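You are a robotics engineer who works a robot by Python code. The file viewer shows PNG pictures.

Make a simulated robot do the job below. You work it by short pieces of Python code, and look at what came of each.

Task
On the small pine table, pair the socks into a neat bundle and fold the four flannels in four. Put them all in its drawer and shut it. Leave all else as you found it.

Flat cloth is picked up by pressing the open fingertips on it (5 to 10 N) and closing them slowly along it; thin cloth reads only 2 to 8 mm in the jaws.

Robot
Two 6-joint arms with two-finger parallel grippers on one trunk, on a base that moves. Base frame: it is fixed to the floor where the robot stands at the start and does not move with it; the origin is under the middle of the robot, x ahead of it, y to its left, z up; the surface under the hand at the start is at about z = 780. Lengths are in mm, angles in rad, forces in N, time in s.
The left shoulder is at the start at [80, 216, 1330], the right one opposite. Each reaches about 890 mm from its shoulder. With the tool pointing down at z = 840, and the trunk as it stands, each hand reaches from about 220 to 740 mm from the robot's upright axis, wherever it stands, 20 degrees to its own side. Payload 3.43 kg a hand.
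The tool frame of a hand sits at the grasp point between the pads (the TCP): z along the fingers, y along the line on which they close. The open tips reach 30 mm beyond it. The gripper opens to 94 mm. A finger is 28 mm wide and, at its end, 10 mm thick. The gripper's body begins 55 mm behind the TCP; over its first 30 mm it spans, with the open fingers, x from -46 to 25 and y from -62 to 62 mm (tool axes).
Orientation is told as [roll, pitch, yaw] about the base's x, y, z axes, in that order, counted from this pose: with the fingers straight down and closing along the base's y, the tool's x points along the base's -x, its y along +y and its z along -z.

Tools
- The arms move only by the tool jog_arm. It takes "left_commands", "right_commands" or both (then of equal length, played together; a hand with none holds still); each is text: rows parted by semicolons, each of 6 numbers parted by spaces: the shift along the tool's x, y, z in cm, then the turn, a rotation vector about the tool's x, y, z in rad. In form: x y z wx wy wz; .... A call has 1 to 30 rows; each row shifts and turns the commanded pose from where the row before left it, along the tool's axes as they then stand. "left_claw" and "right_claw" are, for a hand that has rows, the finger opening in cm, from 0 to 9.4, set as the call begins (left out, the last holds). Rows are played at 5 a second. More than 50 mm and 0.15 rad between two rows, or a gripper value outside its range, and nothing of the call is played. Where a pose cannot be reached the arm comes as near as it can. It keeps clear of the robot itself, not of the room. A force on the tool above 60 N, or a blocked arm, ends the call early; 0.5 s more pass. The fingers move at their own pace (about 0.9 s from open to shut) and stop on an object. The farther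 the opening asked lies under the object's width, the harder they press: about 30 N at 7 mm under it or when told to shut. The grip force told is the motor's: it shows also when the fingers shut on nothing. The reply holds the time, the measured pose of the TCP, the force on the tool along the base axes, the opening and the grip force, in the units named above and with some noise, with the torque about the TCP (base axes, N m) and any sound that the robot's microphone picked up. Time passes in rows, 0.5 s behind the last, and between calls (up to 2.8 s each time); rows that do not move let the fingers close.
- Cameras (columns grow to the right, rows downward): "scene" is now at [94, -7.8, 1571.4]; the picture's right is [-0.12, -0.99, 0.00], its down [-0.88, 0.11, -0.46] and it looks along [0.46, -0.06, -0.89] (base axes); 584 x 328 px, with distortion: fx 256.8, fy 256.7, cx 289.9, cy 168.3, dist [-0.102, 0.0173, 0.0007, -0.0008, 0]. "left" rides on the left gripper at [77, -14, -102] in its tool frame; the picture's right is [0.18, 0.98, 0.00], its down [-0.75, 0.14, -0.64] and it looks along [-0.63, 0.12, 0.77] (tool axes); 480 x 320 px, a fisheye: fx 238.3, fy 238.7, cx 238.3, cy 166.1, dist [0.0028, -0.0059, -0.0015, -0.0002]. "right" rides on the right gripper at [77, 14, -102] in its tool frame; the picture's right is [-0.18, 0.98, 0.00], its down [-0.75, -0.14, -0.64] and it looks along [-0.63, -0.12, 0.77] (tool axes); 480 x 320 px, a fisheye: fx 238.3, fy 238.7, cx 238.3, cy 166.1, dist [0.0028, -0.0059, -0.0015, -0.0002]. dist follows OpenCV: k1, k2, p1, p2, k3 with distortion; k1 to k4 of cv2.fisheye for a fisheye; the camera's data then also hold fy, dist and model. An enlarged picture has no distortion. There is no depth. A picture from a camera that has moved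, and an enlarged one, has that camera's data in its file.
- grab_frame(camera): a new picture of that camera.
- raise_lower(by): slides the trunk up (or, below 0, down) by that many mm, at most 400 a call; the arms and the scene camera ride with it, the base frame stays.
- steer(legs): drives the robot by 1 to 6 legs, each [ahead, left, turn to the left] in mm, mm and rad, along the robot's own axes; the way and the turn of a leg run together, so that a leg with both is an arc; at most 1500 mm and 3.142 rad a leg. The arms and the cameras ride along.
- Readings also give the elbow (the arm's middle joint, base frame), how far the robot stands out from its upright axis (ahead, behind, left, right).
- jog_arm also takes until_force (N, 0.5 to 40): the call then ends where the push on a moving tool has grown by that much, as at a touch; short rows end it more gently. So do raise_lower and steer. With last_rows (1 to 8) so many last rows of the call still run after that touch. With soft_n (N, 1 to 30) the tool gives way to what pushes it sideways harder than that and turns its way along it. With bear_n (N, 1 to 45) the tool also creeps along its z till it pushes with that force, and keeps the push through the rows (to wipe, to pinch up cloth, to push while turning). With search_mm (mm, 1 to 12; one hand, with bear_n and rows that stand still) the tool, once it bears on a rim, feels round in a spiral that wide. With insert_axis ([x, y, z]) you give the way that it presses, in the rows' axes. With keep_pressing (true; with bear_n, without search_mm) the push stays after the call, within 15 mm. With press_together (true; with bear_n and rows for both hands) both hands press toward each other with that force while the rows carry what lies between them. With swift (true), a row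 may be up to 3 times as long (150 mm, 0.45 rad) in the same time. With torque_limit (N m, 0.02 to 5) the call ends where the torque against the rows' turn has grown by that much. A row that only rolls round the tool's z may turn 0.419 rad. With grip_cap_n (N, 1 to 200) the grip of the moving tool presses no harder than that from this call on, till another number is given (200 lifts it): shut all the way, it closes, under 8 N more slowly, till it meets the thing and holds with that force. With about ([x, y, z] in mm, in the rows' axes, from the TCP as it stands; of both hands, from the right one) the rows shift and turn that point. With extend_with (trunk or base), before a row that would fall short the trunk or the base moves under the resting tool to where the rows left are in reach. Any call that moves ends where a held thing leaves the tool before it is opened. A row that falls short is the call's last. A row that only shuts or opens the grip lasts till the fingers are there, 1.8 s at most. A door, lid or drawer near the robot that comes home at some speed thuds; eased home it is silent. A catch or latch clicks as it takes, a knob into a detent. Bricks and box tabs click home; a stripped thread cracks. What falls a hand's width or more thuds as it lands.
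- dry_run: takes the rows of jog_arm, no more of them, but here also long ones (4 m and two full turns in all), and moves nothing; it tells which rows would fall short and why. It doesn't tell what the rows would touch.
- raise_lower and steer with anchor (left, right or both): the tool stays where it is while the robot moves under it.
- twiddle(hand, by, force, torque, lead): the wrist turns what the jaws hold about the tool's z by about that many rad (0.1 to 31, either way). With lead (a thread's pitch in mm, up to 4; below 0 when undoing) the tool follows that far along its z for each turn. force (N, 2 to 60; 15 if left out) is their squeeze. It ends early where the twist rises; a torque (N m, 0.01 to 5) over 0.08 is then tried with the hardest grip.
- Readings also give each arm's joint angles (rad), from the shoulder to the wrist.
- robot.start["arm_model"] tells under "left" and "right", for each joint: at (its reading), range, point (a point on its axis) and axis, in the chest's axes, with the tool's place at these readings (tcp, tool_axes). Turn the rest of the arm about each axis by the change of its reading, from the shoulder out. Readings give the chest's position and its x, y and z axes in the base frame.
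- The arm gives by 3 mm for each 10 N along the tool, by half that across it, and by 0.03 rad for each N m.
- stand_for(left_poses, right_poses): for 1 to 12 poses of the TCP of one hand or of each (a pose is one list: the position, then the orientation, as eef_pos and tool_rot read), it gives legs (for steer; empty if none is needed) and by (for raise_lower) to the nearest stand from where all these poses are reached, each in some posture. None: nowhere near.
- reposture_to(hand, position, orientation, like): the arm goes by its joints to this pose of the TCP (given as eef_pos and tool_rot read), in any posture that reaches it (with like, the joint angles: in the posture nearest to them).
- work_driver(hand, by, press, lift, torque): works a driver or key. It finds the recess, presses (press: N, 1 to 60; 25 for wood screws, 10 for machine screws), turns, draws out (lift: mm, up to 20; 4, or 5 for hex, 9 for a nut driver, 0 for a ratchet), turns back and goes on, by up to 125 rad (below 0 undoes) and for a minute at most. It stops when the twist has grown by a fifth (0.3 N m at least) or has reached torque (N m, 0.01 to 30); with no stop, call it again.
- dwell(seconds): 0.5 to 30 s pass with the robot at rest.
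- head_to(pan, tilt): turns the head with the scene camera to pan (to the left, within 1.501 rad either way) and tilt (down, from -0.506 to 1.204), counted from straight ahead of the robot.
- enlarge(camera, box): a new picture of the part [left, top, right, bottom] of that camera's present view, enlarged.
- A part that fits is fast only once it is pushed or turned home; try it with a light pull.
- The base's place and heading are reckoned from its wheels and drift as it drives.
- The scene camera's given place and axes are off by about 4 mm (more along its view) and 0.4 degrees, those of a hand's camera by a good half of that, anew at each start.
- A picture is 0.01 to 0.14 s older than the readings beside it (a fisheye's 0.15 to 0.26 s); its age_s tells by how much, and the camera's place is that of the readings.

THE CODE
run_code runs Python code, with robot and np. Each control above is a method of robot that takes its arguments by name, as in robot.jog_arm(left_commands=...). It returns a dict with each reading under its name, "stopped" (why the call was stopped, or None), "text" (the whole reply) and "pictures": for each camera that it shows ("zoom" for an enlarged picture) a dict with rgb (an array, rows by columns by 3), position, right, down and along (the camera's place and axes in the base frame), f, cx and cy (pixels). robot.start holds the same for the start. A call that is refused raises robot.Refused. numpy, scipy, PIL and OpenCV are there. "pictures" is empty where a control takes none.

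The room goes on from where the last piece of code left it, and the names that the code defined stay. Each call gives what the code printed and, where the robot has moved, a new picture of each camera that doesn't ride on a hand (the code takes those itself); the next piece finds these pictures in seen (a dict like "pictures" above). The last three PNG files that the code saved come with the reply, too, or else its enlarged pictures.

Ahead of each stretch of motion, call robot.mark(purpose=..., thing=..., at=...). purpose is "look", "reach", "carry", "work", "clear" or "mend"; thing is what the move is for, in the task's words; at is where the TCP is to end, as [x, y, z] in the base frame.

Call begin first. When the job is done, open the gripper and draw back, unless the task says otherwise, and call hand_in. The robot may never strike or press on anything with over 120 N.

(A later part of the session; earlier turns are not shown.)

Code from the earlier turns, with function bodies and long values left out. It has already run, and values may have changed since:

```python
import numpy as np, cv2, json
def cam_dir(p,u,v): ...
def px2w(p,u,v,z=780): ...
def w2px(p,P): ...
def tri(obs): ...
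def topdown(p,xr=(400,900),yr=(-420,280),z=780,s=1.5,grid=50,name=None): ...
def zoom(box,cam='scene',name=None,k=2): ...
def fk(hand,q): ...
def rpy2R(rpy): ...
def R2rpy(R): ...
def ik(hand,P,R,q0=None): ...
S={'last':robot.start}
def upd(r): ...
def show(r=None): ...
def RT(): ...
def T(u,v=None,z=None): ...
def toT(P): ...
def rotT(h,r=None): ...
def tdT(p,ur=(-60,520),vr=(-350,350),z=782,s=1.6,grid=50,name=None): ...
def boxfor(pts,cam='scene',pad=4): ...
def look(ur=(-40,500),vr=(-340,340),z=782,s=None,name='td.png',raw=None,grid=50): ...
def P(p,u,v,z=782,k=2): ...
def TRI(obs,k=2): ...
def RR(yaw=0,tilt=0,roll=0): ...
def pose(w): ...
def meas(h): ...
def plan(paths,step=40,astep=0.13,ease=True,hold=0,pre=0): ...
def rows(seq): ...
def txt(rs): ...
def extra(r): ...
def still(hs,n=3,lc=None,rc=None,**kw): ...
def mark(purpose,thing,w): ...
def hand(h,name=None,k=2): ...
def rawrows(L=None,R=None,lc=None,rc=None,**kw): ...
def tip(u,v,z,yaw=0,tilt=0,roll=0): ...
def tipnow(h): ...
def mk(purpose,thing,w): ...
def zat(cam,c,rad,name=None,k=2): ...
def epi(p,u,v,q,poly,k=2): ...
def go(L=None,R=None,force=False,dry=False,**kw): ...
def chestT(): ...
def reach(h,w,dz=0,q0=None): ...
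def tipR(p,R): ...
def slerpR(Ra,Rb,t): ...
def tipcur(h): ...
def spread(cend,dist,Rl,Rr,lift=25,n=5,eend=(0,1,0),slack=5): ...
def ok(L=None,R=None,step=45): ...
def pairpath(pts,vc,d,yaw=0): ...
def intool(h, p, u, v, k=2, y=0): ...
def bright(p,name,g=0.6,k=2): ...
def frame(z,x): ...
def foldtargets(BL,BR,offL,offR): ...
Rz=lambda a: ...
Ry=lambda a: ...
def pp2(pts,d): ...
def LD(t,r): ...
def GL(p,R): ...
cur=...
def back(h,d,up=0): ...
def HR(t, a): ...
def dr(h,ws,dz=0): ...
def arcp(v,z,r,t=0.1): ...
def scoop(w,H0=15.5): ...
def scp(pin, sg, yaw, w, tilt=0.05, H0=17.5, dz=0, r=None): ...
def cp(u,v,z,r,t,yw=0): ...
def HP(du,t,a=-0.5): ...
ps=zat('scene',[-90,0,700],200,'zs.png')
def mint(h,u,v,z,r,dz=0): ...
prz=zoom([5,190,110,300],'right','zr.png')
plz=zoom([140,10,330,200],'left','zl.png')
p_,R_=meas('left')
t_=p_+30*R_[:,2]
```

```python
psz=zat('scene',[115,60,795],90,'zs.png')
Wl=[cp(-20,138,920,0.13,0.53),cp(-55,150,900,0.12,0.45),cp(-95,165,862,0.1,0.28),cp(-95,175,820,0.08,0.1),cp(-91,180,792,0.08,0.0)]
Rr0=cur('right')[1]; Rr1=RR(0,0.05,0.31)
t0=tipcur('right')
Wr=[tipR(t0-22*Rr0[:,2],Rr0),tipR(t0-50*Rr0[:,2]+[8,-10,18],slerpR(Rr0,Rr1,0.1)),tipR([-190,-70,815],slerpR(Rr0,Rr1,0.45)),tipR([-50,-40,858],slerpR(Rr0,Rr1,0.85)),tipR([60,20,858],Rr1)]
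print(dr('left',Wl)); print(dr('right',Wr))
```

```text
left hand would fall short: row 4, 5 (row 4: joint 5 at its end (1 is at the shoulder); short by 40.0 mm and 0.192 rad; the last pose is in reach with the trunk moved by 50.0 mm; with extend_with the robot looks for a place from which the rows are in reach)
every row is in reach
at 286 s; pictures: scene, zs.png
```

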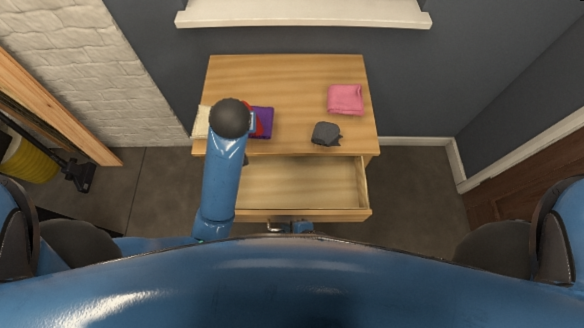

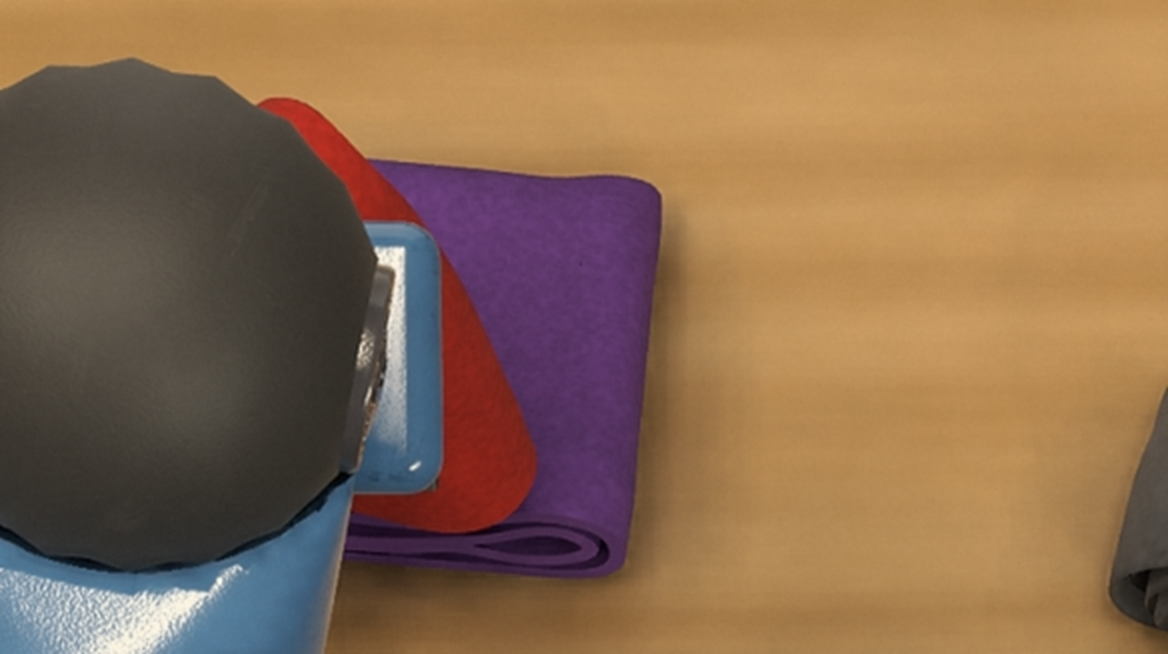

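```python
for dz in (0,40,60):
    print(dz,[(z,mint('left',-95,180,z,0.08,dz)) for z in (900,860,820,790,770,750)])
    print('  R',[(z,mint('right',-95,20,z,0.08,dz)) for z in (900,860,820,790,770,750)])
    print('  Rc',[(z,mint('right',-95,190,z,0.08,dz)) for z in (900,860,820,790,770,750)])
    print('  pinkL',[(z,mint('left',-95,-70,z,-0.08,dz)) for z in (900,860,820,790,770,750)])
```

```text
0 [(900, None), (860, np.float64(0.35)), (820, np.float64(0.2)), (790, np.float64(0.1)), (770, np.float64(0.05)), (750, np.float64(0.0))]
  R [(900, np.float64(0.5)), (860, np.float64(0.35)), (820, np.float64(0.15)), (790, np.float64(0.05)), (770, np.float64(0.0)), (750, np.float64(0.0))]
  Rc [(900, np.float64(0.35)), (860, np.float64(0.15)), (820, np.float64(0.0)), (790, np.float64(0.0)), (770, np.float64(0.0)), (750, np.float64(0.0))]
  pinkL [(900, np.float64(0.5)), (860, np.float64(0.3)), (820, np.float64(0.15)), (790, np.float64(0.0)), (770, np.float64(0.0)), (750, np.float64(0.0))]
40 [(900, np.float64(0.35)), (860, np.float64(0.2)), (820, np.float64(0.1)), (790, np.float64(0.0)), (770, np.float64(0.0)), (750, np.float64(0.0))]
  R [(900, np.float64(0.35)), (860, np.float64(0.15)), (820, np.float64(0.0)), (790, np.float64(0.0)), (770, np.float64(0.0)), (750, np.float64(0.0))]
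  Rc [(900, np.float64(0.15)), (860, np.float64(0.0)), (820, np.float64(0.0)), (790, np.float64(0.0)), (770, np.float64(0.0)), (750, np.float64(0.0))]
  pinkL [(900, np.float64(0.3)), (860, np.float64(0.15)), (820, np.float64(0.0)), (790, np.float64(0.0)), (770, np.float64(0.0)), (750, np.float64(0.0))]
60 [(900, np.float64(0.25)), (860, np.float64(0.15)), (820, np.float64(0.0)), (790, np.float64(0.0)), (770, np.float64(0.0)), (750, np.float64(0.0))]
  R [(900, np.float64(0.25)), (860, np.float64(0.1)), (820, np.float64(0.0)), (790, np.float64(0.0)), (770, np.float64(0.0)), (750, np.float64(0.0))]
  Rc [(900, np.float64(0.0)), (860, np.float64(0.0)), (820, np.float64(0.0)), (790, np.float64(0.0)), (770, np.float64(0.0)), (750, np.float64(0.0))]
  pinkL [(900, np.float64(0.25)), (860, np.float64(0.05)), (820, np.float64(0.0)), (790, np.float64(0.0)), (770, np.float64(0.0)), (750, np.float64(0.0))]
at 286 s; pictures: none, as the robot has not moved
```

```python
Wl=[cp(-20,138,920,0.13,0.55),cp(-60,150,898,0.12,0.5),cp(-102,165,858,0.1,0.37),cp(-100,175,820,0.08,0.22),cp(-94,180,790,0.08,0.11)]
print(dr('left',Wl))
mk('carry','red flannel',Wl[-1])
go(Wl,Wr,rc=30,pre=2,step=30)
print(tipnow('left'))
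pl=hand('left'); ps=zat('scene',[-90,130,720],150,'zs.png')
```

```text
every row is in reach
t 291.0 stopped None
  left uvz [-96.7 178.1 820.1] rot [ 0.082 -0.112  0.   ] F [0.4, -0.6, 1.7] open 9.7 gf 24.9
  right uvz [ 58.6  10.8 886.1] rot [ 0.307 -0.051  0.002] F [-0.8, -1.6, 1.8] open 29.9 gf 0.1
  chest [27.2, -36.5, 1270.9] base [25.4, -34.1, -0.117]
  >> left joints allow a turn about the tool's z of: [2.967, -2.793]
  >> right joints allow a turn about the tool's z of: [2.443, -3.491]
[-93.3 180.6 790.4]
at 291 s; pictures: scene, left.png, zs.png
```

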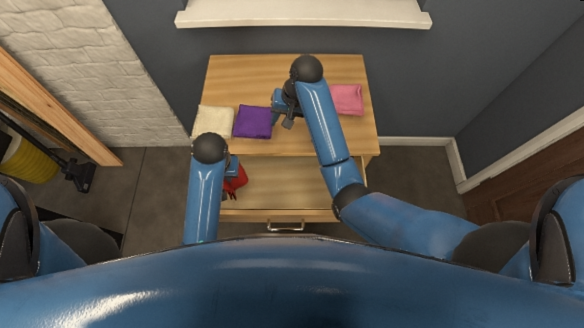

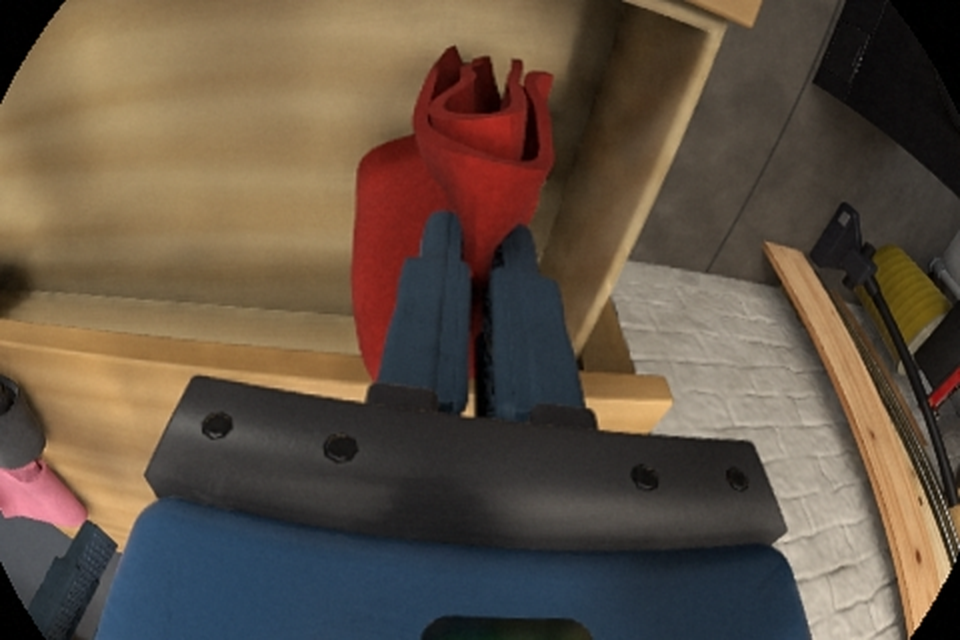

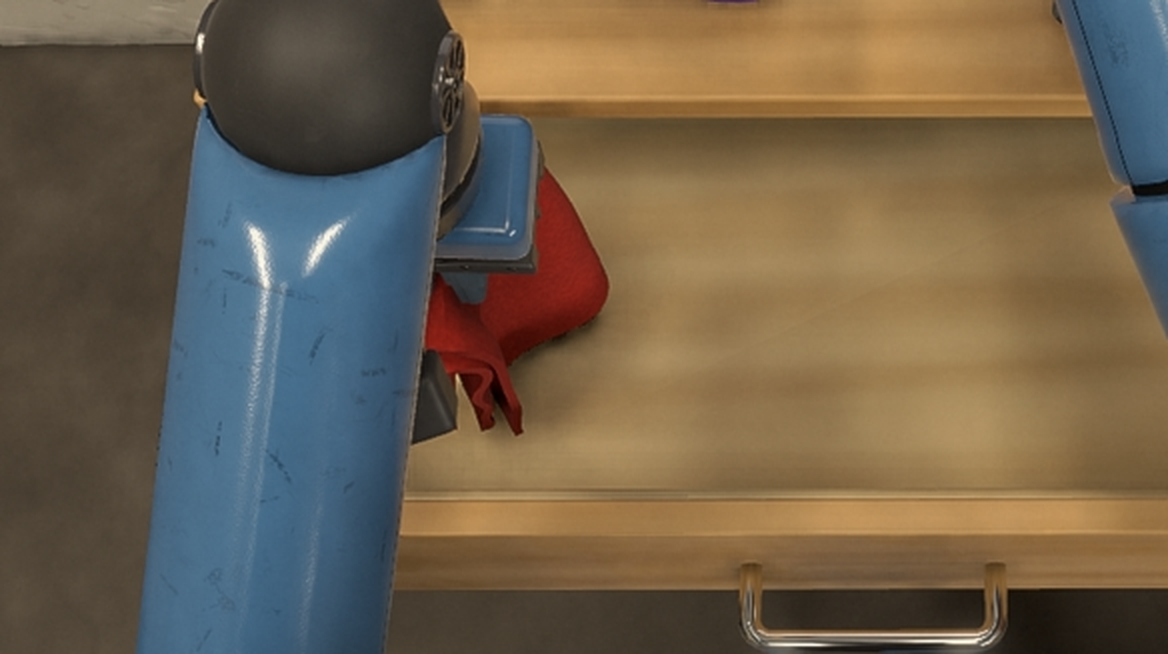

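```python
p_,R_=meas('left'); t_=p_+30*R_[:,2]
for nm,a,b in [('L1',(520,434),(453,47)),('L2',(487,430),(486,58)),('far low',(607,290),(357,170)),('far low b',(595,318),(368,152)),('crease',(540,345),(412,135)),('far top',(545,170),(368,365))]:
    X,e=TRI([(ps,)+a,(pl,)+b]); print(nm,X,e,'tool',(R_.T@(X-t_)).round(0))
print('left wall',P(pl,712,32,748),P(pl,600,300,748),'floor',P(pl,620,5,667),P(pl,552,230,667))
plz=zoom([150,10,310,200],'left','zl.png'); psz=zat('scene',[-80,150,730],70,'zs.png')
```

```text
L1 [-135.4  166.3  696.6] [2.2, 2.2] tool [ 52. -21.  87.]
L2 [-133.8  181.1  699.3] [1.8, 1.8] tool [50. -7. 86.]
far low [-60.5 130.1 686.3] [2.9, 2.9] tool [-21. -59. 103.]
far low b [-75.2 135.  690.4] [1.4, 1.4] tool [ -7. -54.  97.]
crease [-96.5 155.9 711.7] [1.4, 1.4] tool [ 12. -31.  76.]
far top [-43.8 145.7 796.7] [3.1, 3.1] tool [-50. -35.  -4.]
left wall [-179.6  252.3  748. ] [-45.  254.7 748. ] floor [-173.   245.3  667. ] [-28.8 249.6 667. ]
at 291 s; pictures: zl.png, zs.png
```

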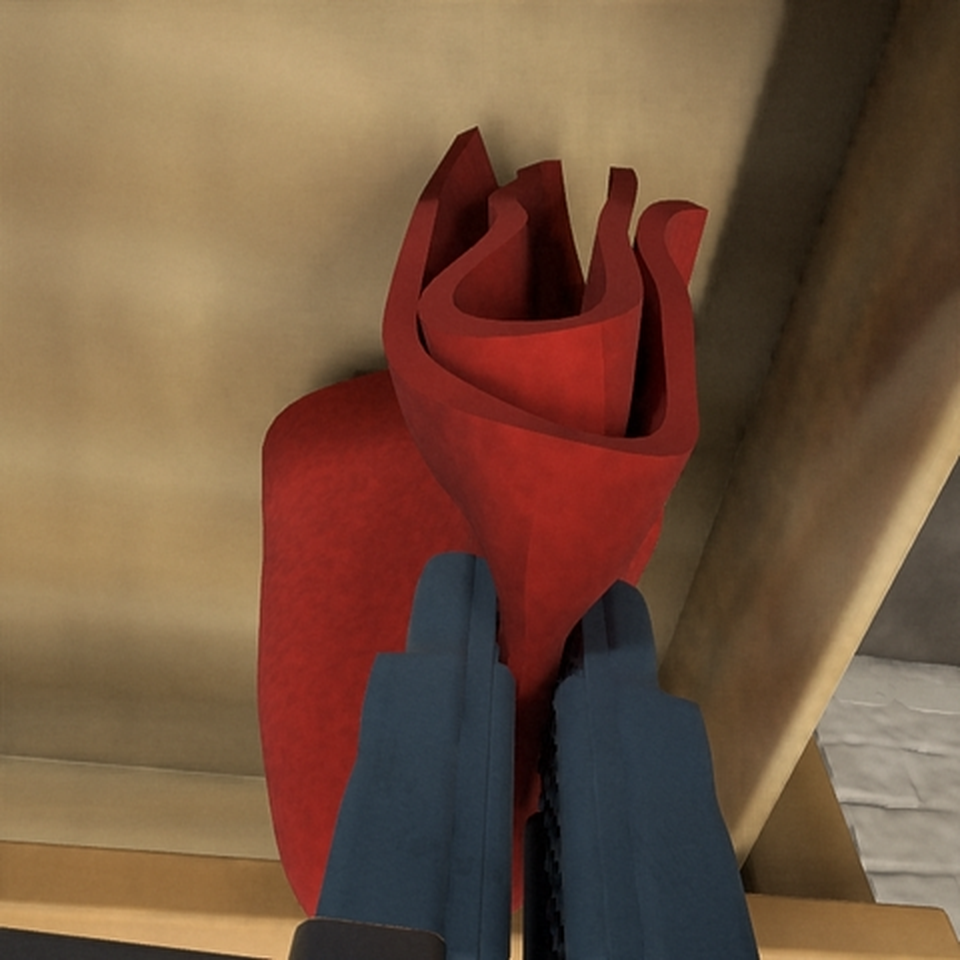

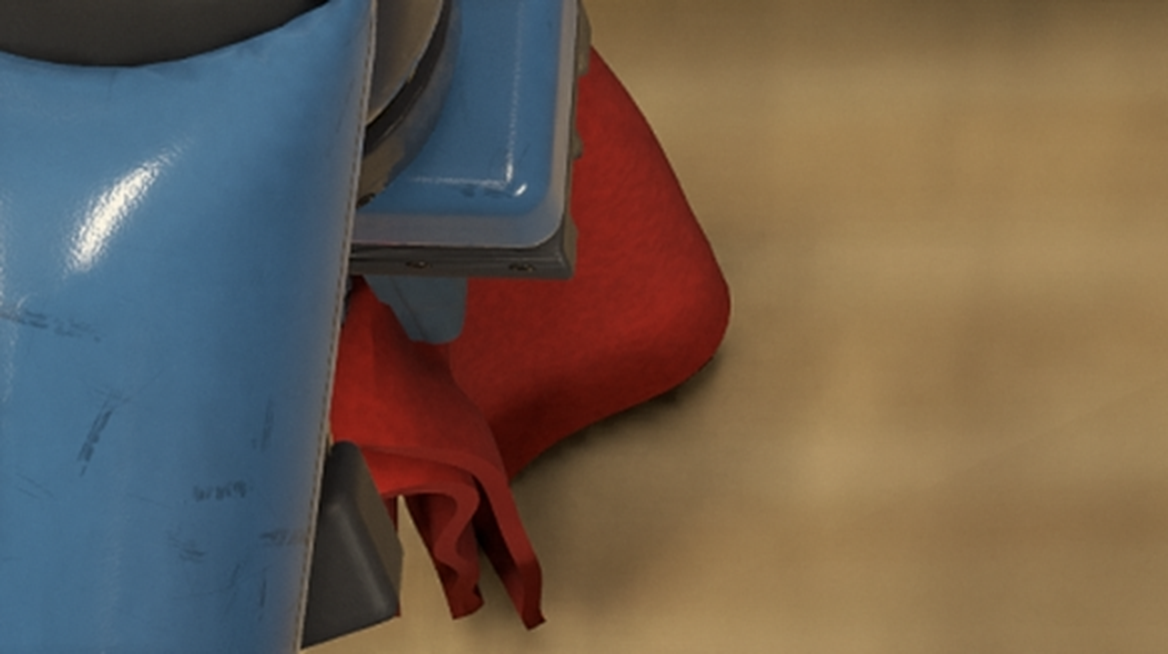

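```python
print('back line',P(pl,150,300,663),P(pl,300,312,663))
Wl=[cp(-93,203,790,0.06,0.11),cp(-92,203,772,0.08,0.05),cp(-91,178,760,0.18,0.05),cp(-91,145,748,0.34,0.06)]
print(dr('left',Wl))
mk('carry','red flannel',cp(-91,112,678,0.62,0))
go(Wl,None,step=18,hold=1)
print(tipnow('left'))
pl=hand('left'); ps=zat('scene',[-90,150,700],110,'zs.png')
```

```text
back line [ 72.  -42.6 663. ] [ 70.2  86.9 663. ]
every row is in reach
t 293.0 stopped None
  left uvz [-92.2 135.2 776.2] rot [ 0.335 -0.056  0.002] F [-0.6, 1.2, 2.2] open 9.7 gf 25.2
  right uvz [ 58.8  10.9 886.1] rot [ 0.309 -0.052  0.002] F [-0.4, -1.2, 2.0] open 29.9 gf 0.0
  chest [27.5, -36.3, 1270.9] base [25.4, -34.1, -0.117]
  >> left joints allow a turn about the tool's z of: [3.316, -2.618]
[-90.6 145.  747.9]
at 293 s; pictures: scene, left.png, zs.png
```

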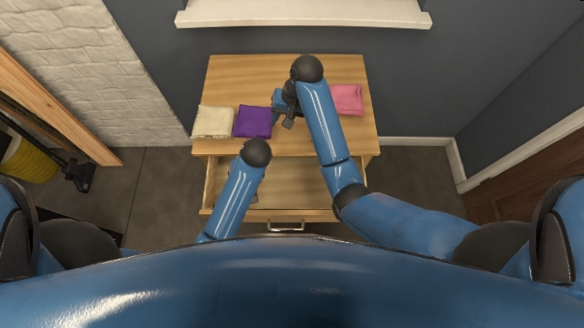

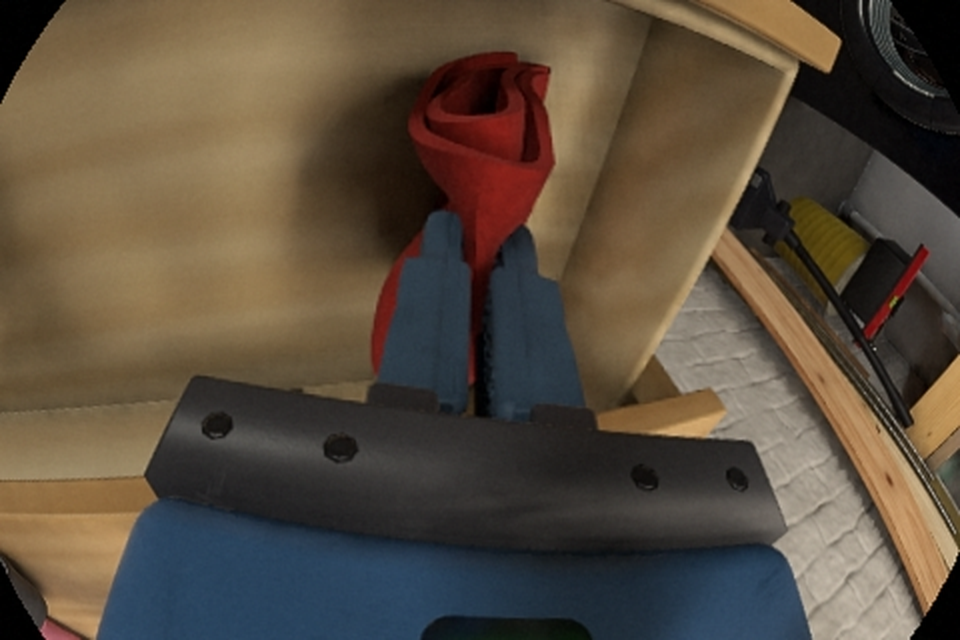

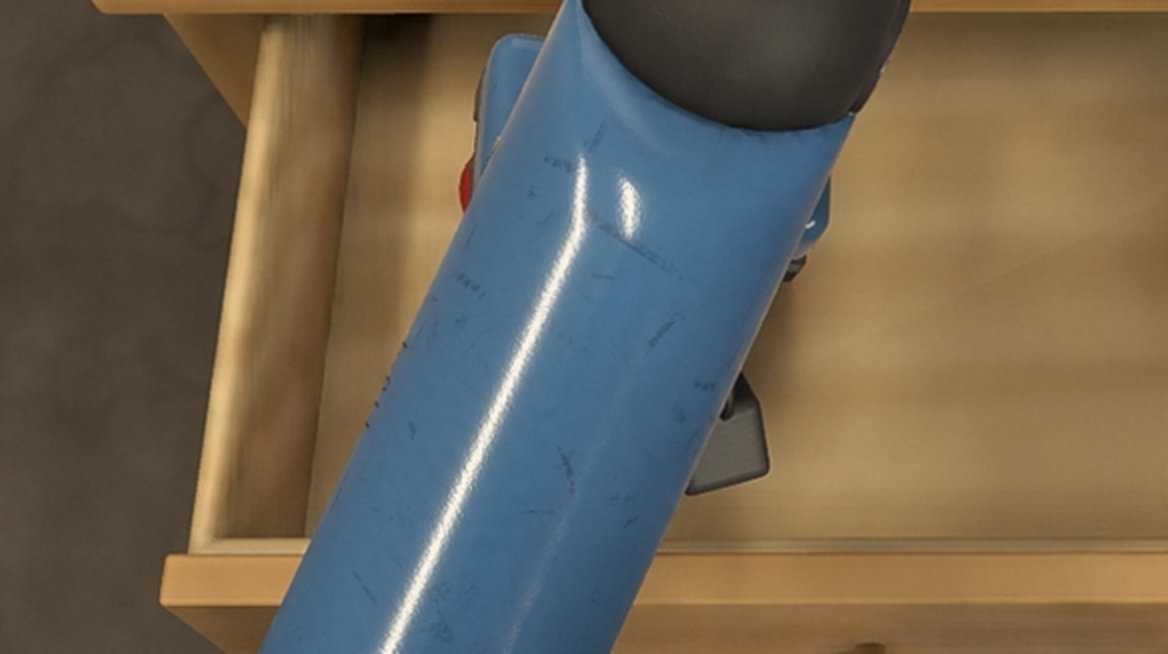

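```python
for z in (650,655,660,665,670): print(z,P(ps,306,535,z),P(ps,359,20,z),'|',P(pl,652,17,z),P(pl,562,280,z))
print(TRI([(ps,214,539),(pl,784,70)]))
```

```text
650 [-145.6  254.4  650. ] [ 51.4 258.8 650. ] | [-177.6  256.9  650. ] [  1.  260.6 650. ]
655 [-147.   252.8  655. ] [ 48.9 257.2 655. ] | [-177.6  252.9  655. ] [ -3.1 256.6 655. ]
660 [-148.4  251.3  660. ] [ 46.4 255.6 660. ] | [-177.5  249.   660. ] [ -7.2 252.5 660. ]
665 [-149.7  249.7  665. ] [ 43.8 254.1 665. ] | [-177.4  245.   665. ] [-11.3 248.5 665. ]
670 [-151.1  248.2  670. ] [ 41.3 252.5 670. ] | [-177.3  241.1  670. ] [-15.4 244.4 670. ]
(array([-176.3,  251.2,  746.1]), [3.1, 3.1])
at 293 s; pictures: none, as the robot has not moved
```

```python
Wl=[cp(-91,126,722,0.47,0.04,0.01),cp(-91,116,694,0.58,0.02,0.02),cp(-91,117,673,0.62,0.02,0.02)]
go(Wl,None,step=16,hold=2)
print(tipnow('left'),S['last']['left_mean force'])
pl=hand('left'); ps=zat('scene',[-90,150,670],110,'zs.png')
```

```text
t 295.0 stopped None
  left uvz [-90.6  99.9 700.5] rot [ 0.635 -0.021  0.019] F [-2.0, 1.7, 14.4] open 10.4 gf 27.3
  right uvz [ 58.1  11.  886.3] rot [ 0.309 -0.052  0.002] F [0.1, -1.5, 1.9] open 29.9 gf 0.1
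  chest [26.6, -36.3, 1271.0] base [25.4, -34.1, -0.117]
  >> left joints allow a turn about the tool's z of: [3.491, -2.269]
[-90.4 117.7 676.4] [-1.46, 2.04, 13.74]
at 295 s; pictures: scene, left.png, zs.png
```

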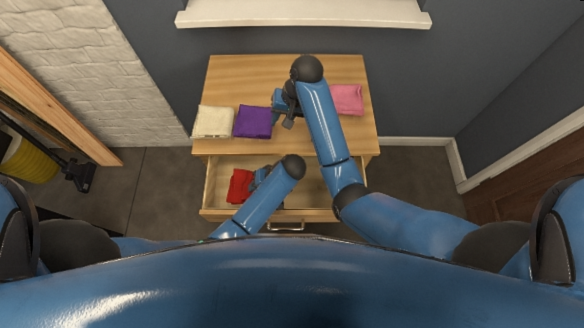

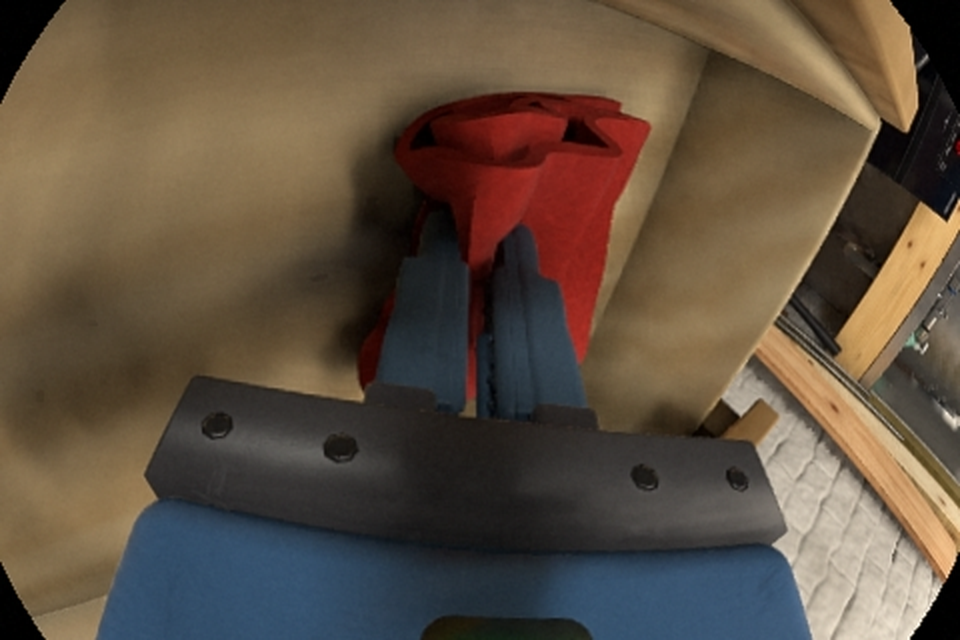

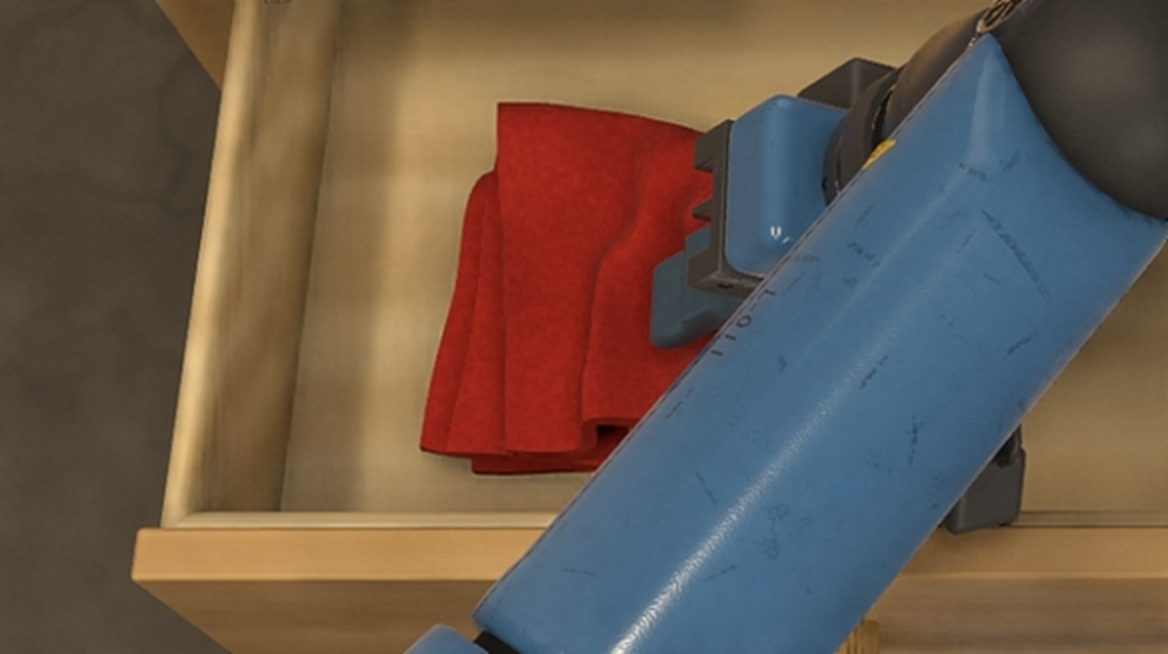

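```python
plz=zoom([185,25,345,185],'left','zl.png'); psz=zat('scene',[-90,160,670],65,'zs.png')
```

```text
at 295 s; pictures: zl.png, zs.png
```

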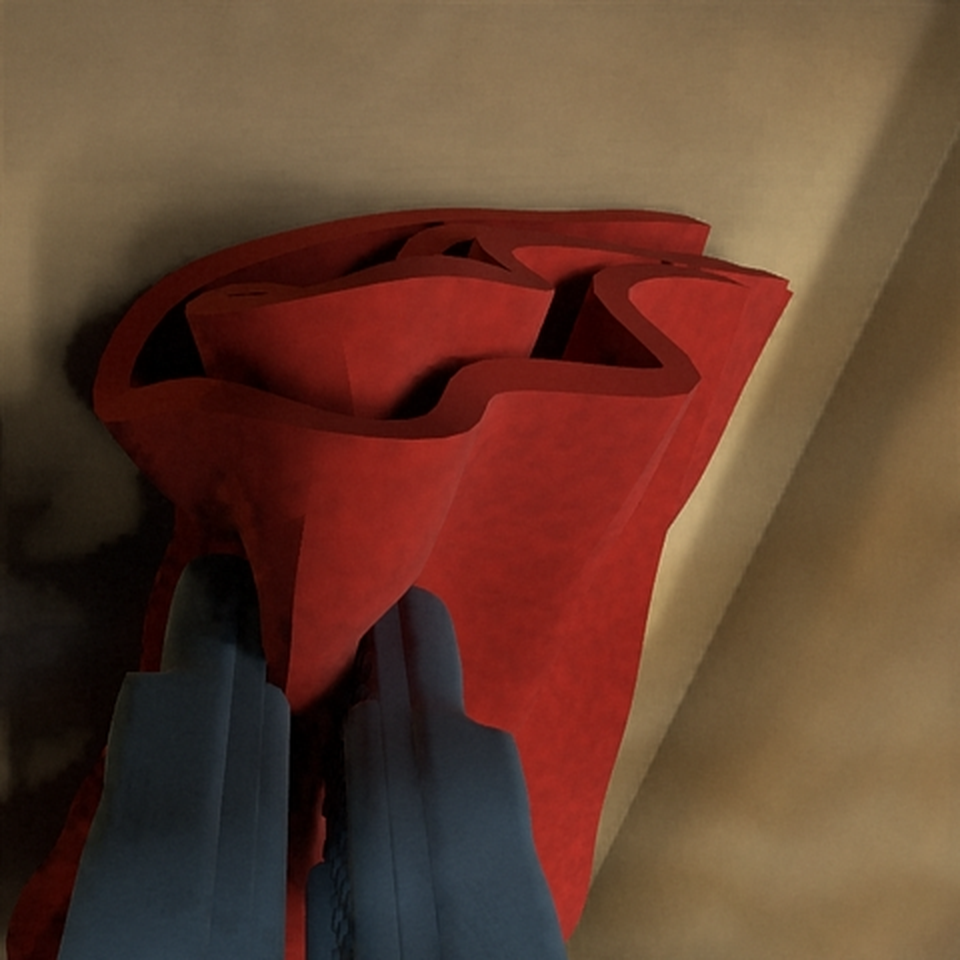

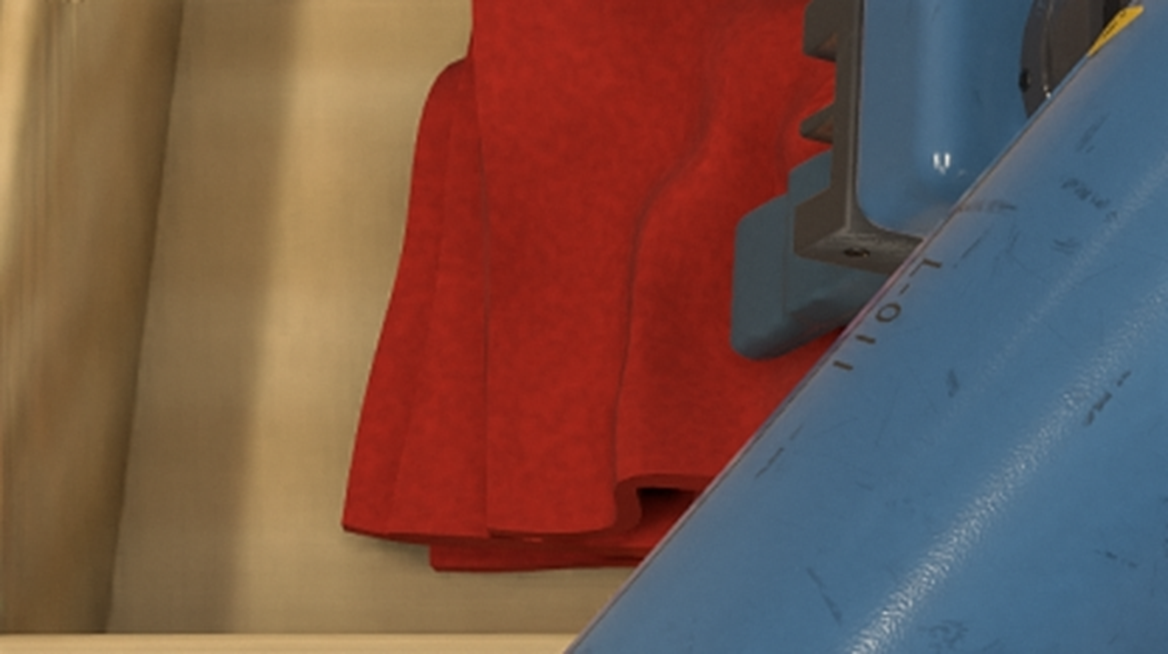

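```python
pinr=np.array([-90.5,121.5,680.5])
mk('clear','red flannel',scp(pinr,1,0.02,46,r=0.25,dz=55))
go([scp(pinr,1,0.02,26,tilt=0.02,r=0.5)],None,lc=26,step=20,astep=0.145,quiet=True)
go([scp(pinr,1,0.02,46,tilt=0.02,r=0.3)],None,lc=46,step=20,astep=0.145)
pa=hand('left','a.png')
go([scp(pinr+[0,-6,0],1,0.02,46,tilt=0.02,r=0.25,dz=25),scp(pinr+[0,-12,0],1,0.02,46,tilt=0.02,r=0.2,dz=62)],None,step=25)
pl=hand('left'); ps=zat('scene',[-90,140,670],90,'zs.png')
```

```text
t 297.5 stopped None
  left uvz [-90.1  92.1 702.4] rot [ 0.304 -0.021  0.021] F [-3.1, 1.2, 2.3] open 46.4 gf 0.0
  right uvz [ 58.6  10.8 886.2] rot [ 0.309 -0.052  0.002] F [0.9, -1.7, 1.9] open 29.9 gf 0.0
  chest [27.4, -36.5, 1270.9] base [25.4, -34.1, -0.117]
  >> left joints allow a turn about the tool's z of: [3.491, -2.443]
t 298.6 stopped None
  left uvz [-90.4  82.2 766.8] rot [ 0.202 -0.021  0.019] F [-0.8, 1.8, 1.1] open 46.4 gf 0.0
  right uvz [ 58.7  10.7 886.1] rot [ 0.309 -0.052  0.002] F [1.1, -1.6, 1.7] open 29.9 gf 0.0
  chest [27.5, -36.5, 1270.8] base [25.4, -34.1, -0.117]
  >> left joints allow a turn about the tool's z of: [3.316, -2.443]
at 299 s; pictures: scene, a.png, left.png, zs.png
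```

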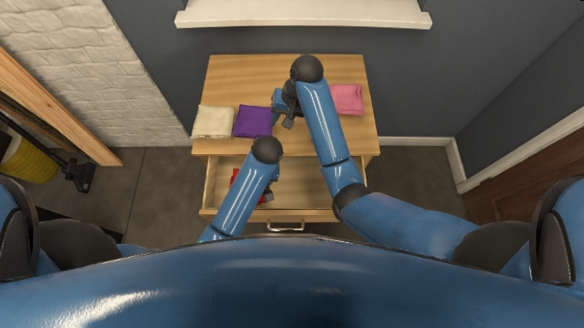

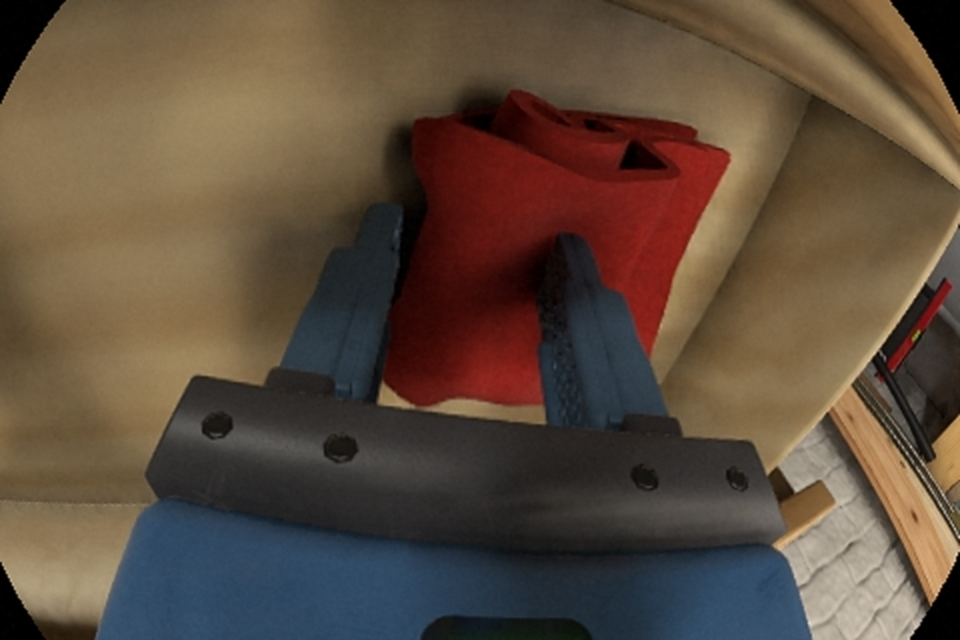

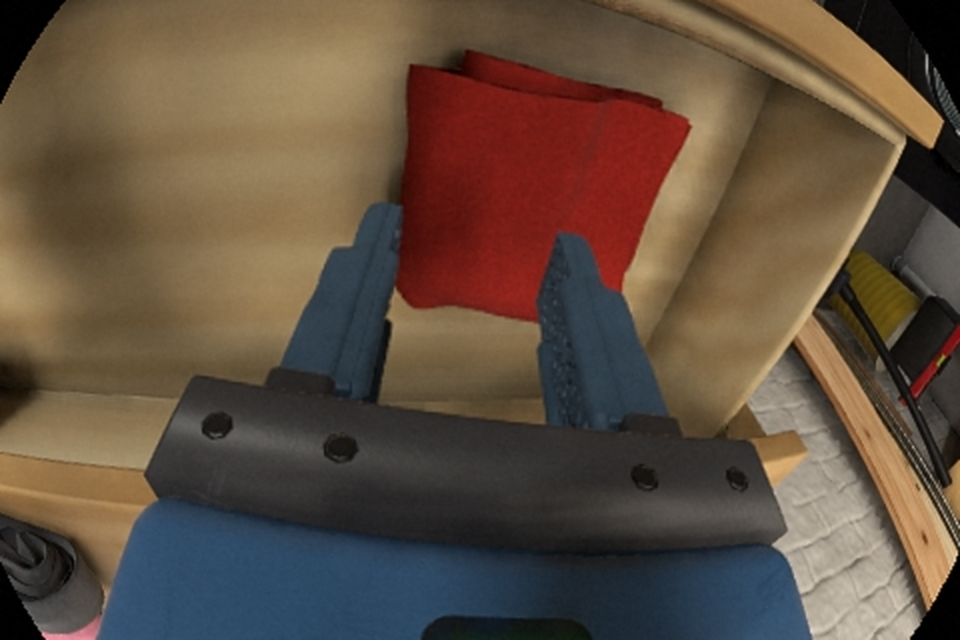

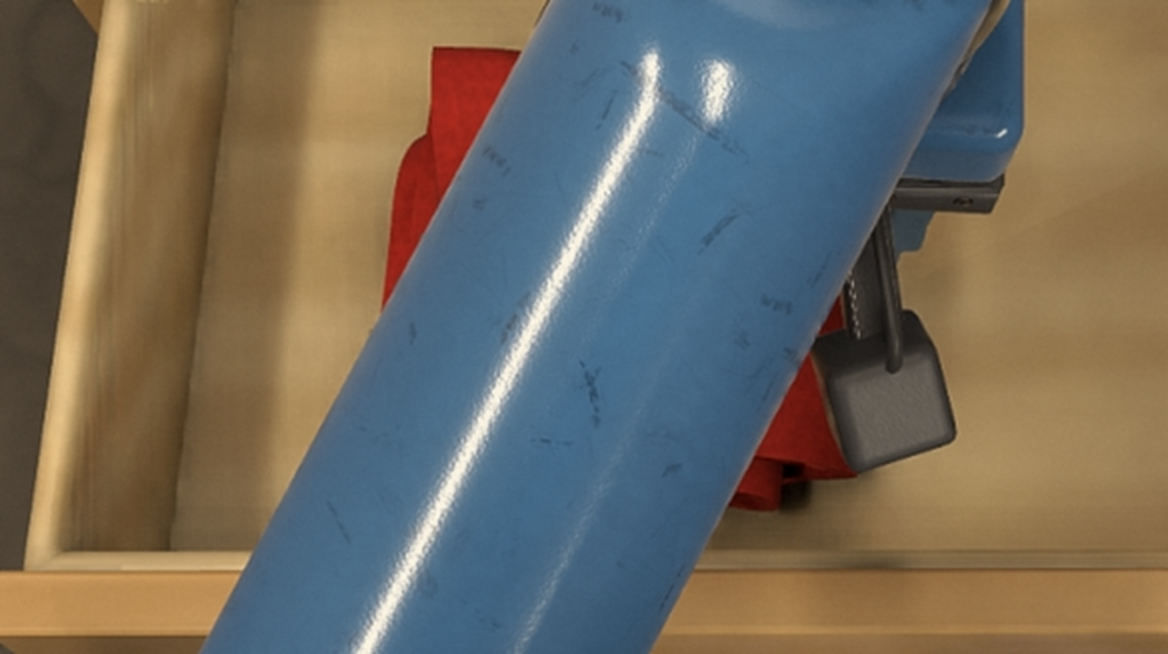

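```python
plz=zoom([185,10,365,190],'left','zl.png'); bright(plz,'zl.png',0.6)
print('near right',P(pl,410,66,685),'inner',P(pl,466,50,675),'L1',P(pl,661,100,662),'L2',P(pl,690,125,668),'far right',P(pl,405,305,685),'far',P(pl,538,320,690),'left',P(pl,622,290,670))
print(P(ps,432,47,690),P(ps,410,145,670),P(ps,384,305,668),P(ps,775,510,675),P(ps,855,476,685))
```

```text
near right [-137.4   63.8  685. ] inner [-145.2   84.8  675. ] L1 [-142.6  184.7  662. ] L2 [-135.9  202.3  668. ] far right [-26.6  76.9 685. ] far [-24.3 145.1 690. ] left [-32.9 202.8 670. ]
[-15.3 187.5 690. ] [-36.4 195.8 670. ] [-83. 199. 668.] [-143.    88.2  675. ] [-136.7   66.4  685. ]
at 299 s; pictures: zl.png
```

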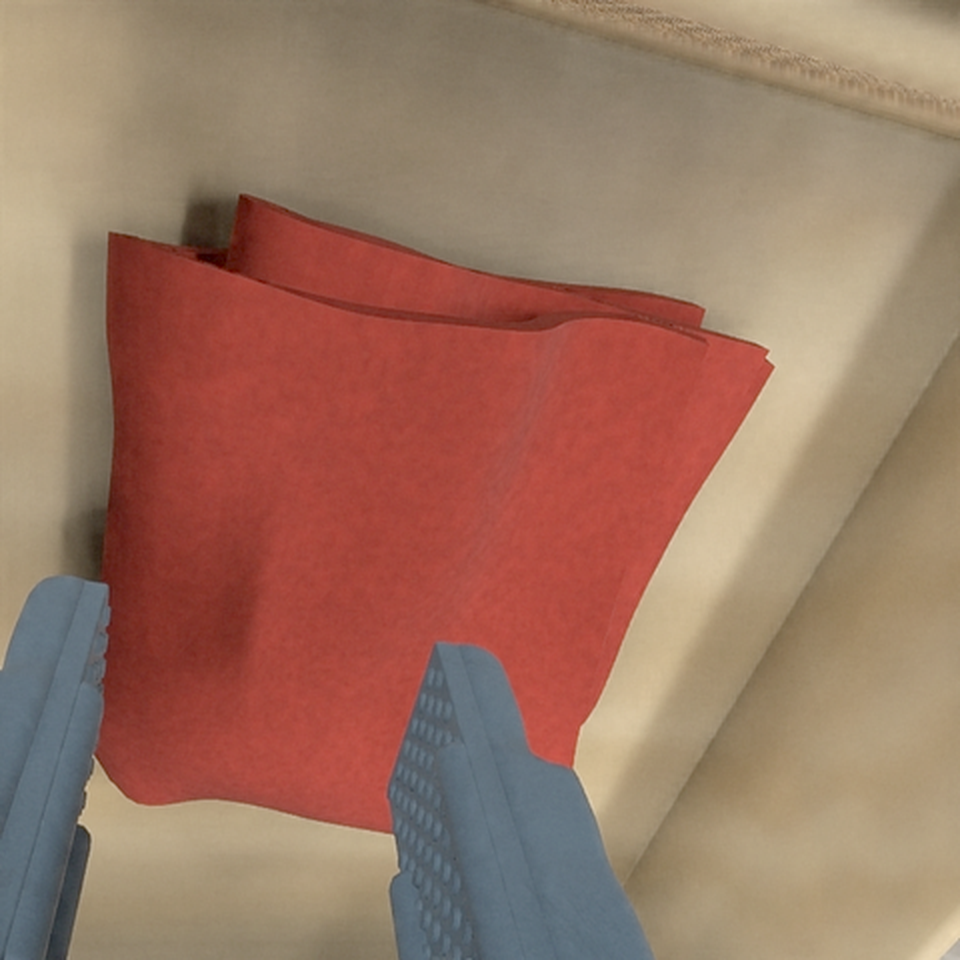

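```python
pc=zat('scene',[115,240,795],85,'zc.png'); pk=zat('scene',[211,-210,795],85,'zk.png')
```

```text
at 299 s; pictures: zc.png, zk.png
```

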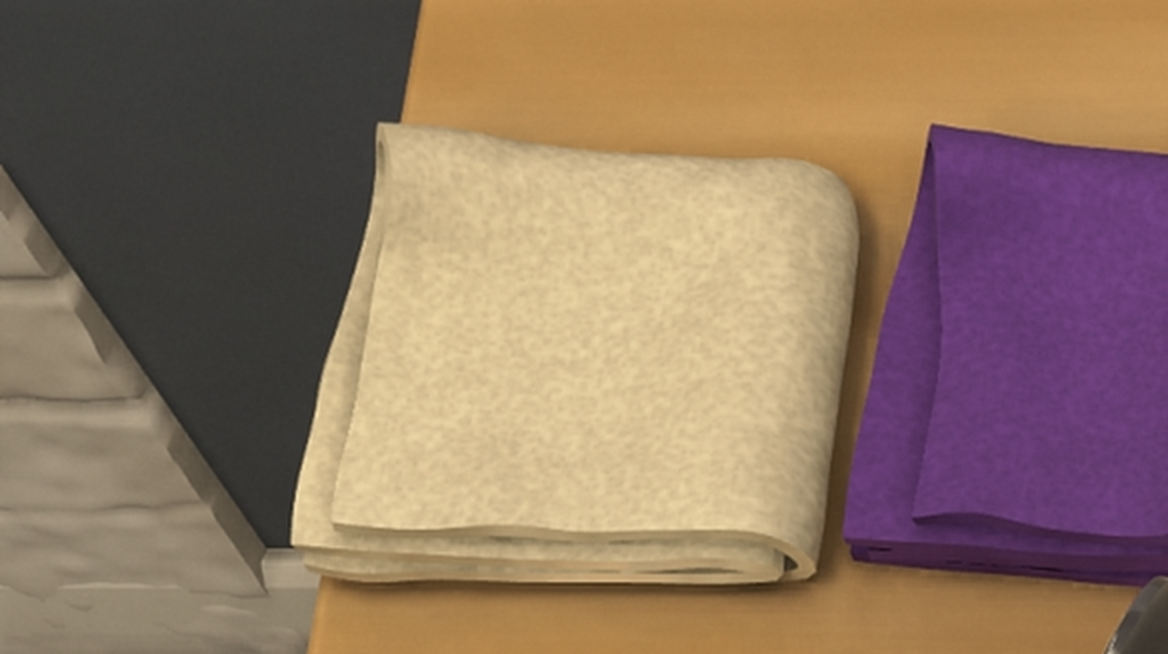

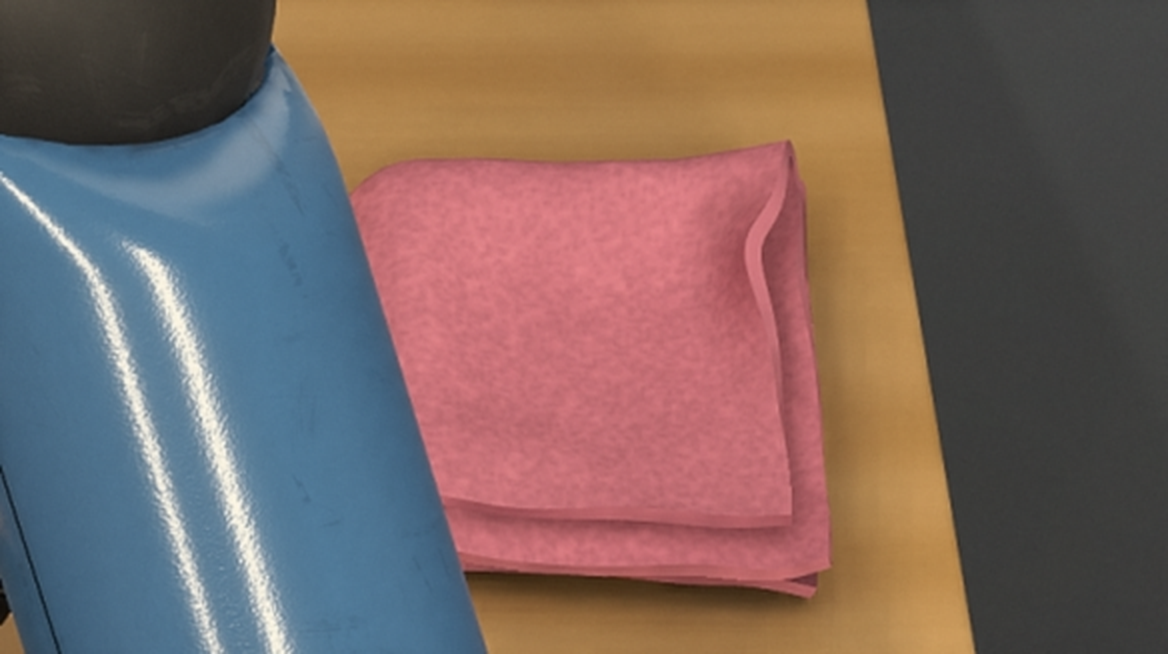

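```python
print('cream',P(pc,292,545,796),P(pc,333,355,796),P(pc,378,125,815),'L4',P(pc,333,523,801),P(pc,365,345,801),'spine',P(pc,840,400,797),'table',P(pc,322,585,780),P(pc,403,120,780),'near',P(pc,500,583,782))
print('pink',P(pk,830,567,796),P(pk,812,340,796),P(pk,790,142,815),'L4',P(pk,792,515,801),P(pk,770,330,808),'L2',P(pk,812,597,787))
pinC=np.array([113,264,799.]); pinK=np.array([210,-222,799.])
hL=scp(pinC,-1,0,54,tilt=0.03,dz=48); hR=scp(pinK,1,0,54,tilt=0.2,dz=48)
Wl=[cp(-82,108,800,0.1,0.22),cp(-10,190,850,-0.1,0.3),hL]
Wr=[cp(100,-60,866,0.31,0.15),cp(155,-165,866,0.31,0.22),hR]
print(dr('left',Wl)); print(dr('right',Wr)); print(dr('right',Wr+[scp(pinK,1,0,54,tilt=0.1),scp(pinK,1,0,16,tilt=0.15,r=0.62)]))
```

```text
cream [ 54.4 309.3 796. ] [110.6 307.7 796. ] [167.8 298.4 815. ] L4 [ 57.7 297.9 801. ] [110.1 297.9 801. ] spine [ 96.2 177.3 797. ] table [ 52.5 307.1 780. ] [197.2 307.6 780. ] near [ 51.8 261.7 782. ]
pink [ 141.  -266.1  796. ] [ 212.3 -270.1  796. ] [ 261.  -265.2  815. ] L4 [ 153.2 -256.7  801. ] [ 205.5 -255.4  808. ] L2 [ 138.4 -263.7  787. ]
every row is in reach
every row is in reach
every row is in reach
at 299 s; pictures: scene
```

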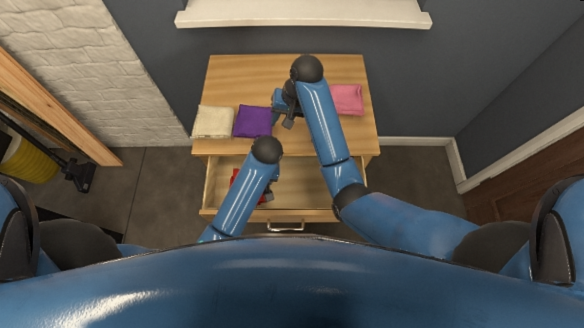

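```python
pinC=np.array([113,259,799.]); hL=scp(pinC,-1,0,54,tilt=0.03,dz=48); Wl[-1]=hL
mk('reach','cream flannel',scp(pinC,-1,0,54))
go(Wl,Wr,lc=54,rc=54,step=40)
pl=hand('left'); pr=hand('right')
```

```text
t 301.9 stopped None
  left uvz [113.1 294.2 866.8] rot [-0.302 -0.028  0.002] F [-3.3, -0.3, 1.6] open 54.4 gf 0.2
  right uvz [ 205.9 -256.6  867.3] rot [ 0.295 -0.201 -0.   ] F [-0.2, 1.2, 0.9] open 53.6 gf 0.1
  chest [27.4, -36.4, 1270.9] base [25.4, -34.1, -0.117]
  >> left joints allow a turn about the tool's z of: [2.793, -3.142]
  >> right joints allow a turn about the tool's z of: [3.142, -2.793]
at 302 s; pictures: scene, left.png, right.png
```

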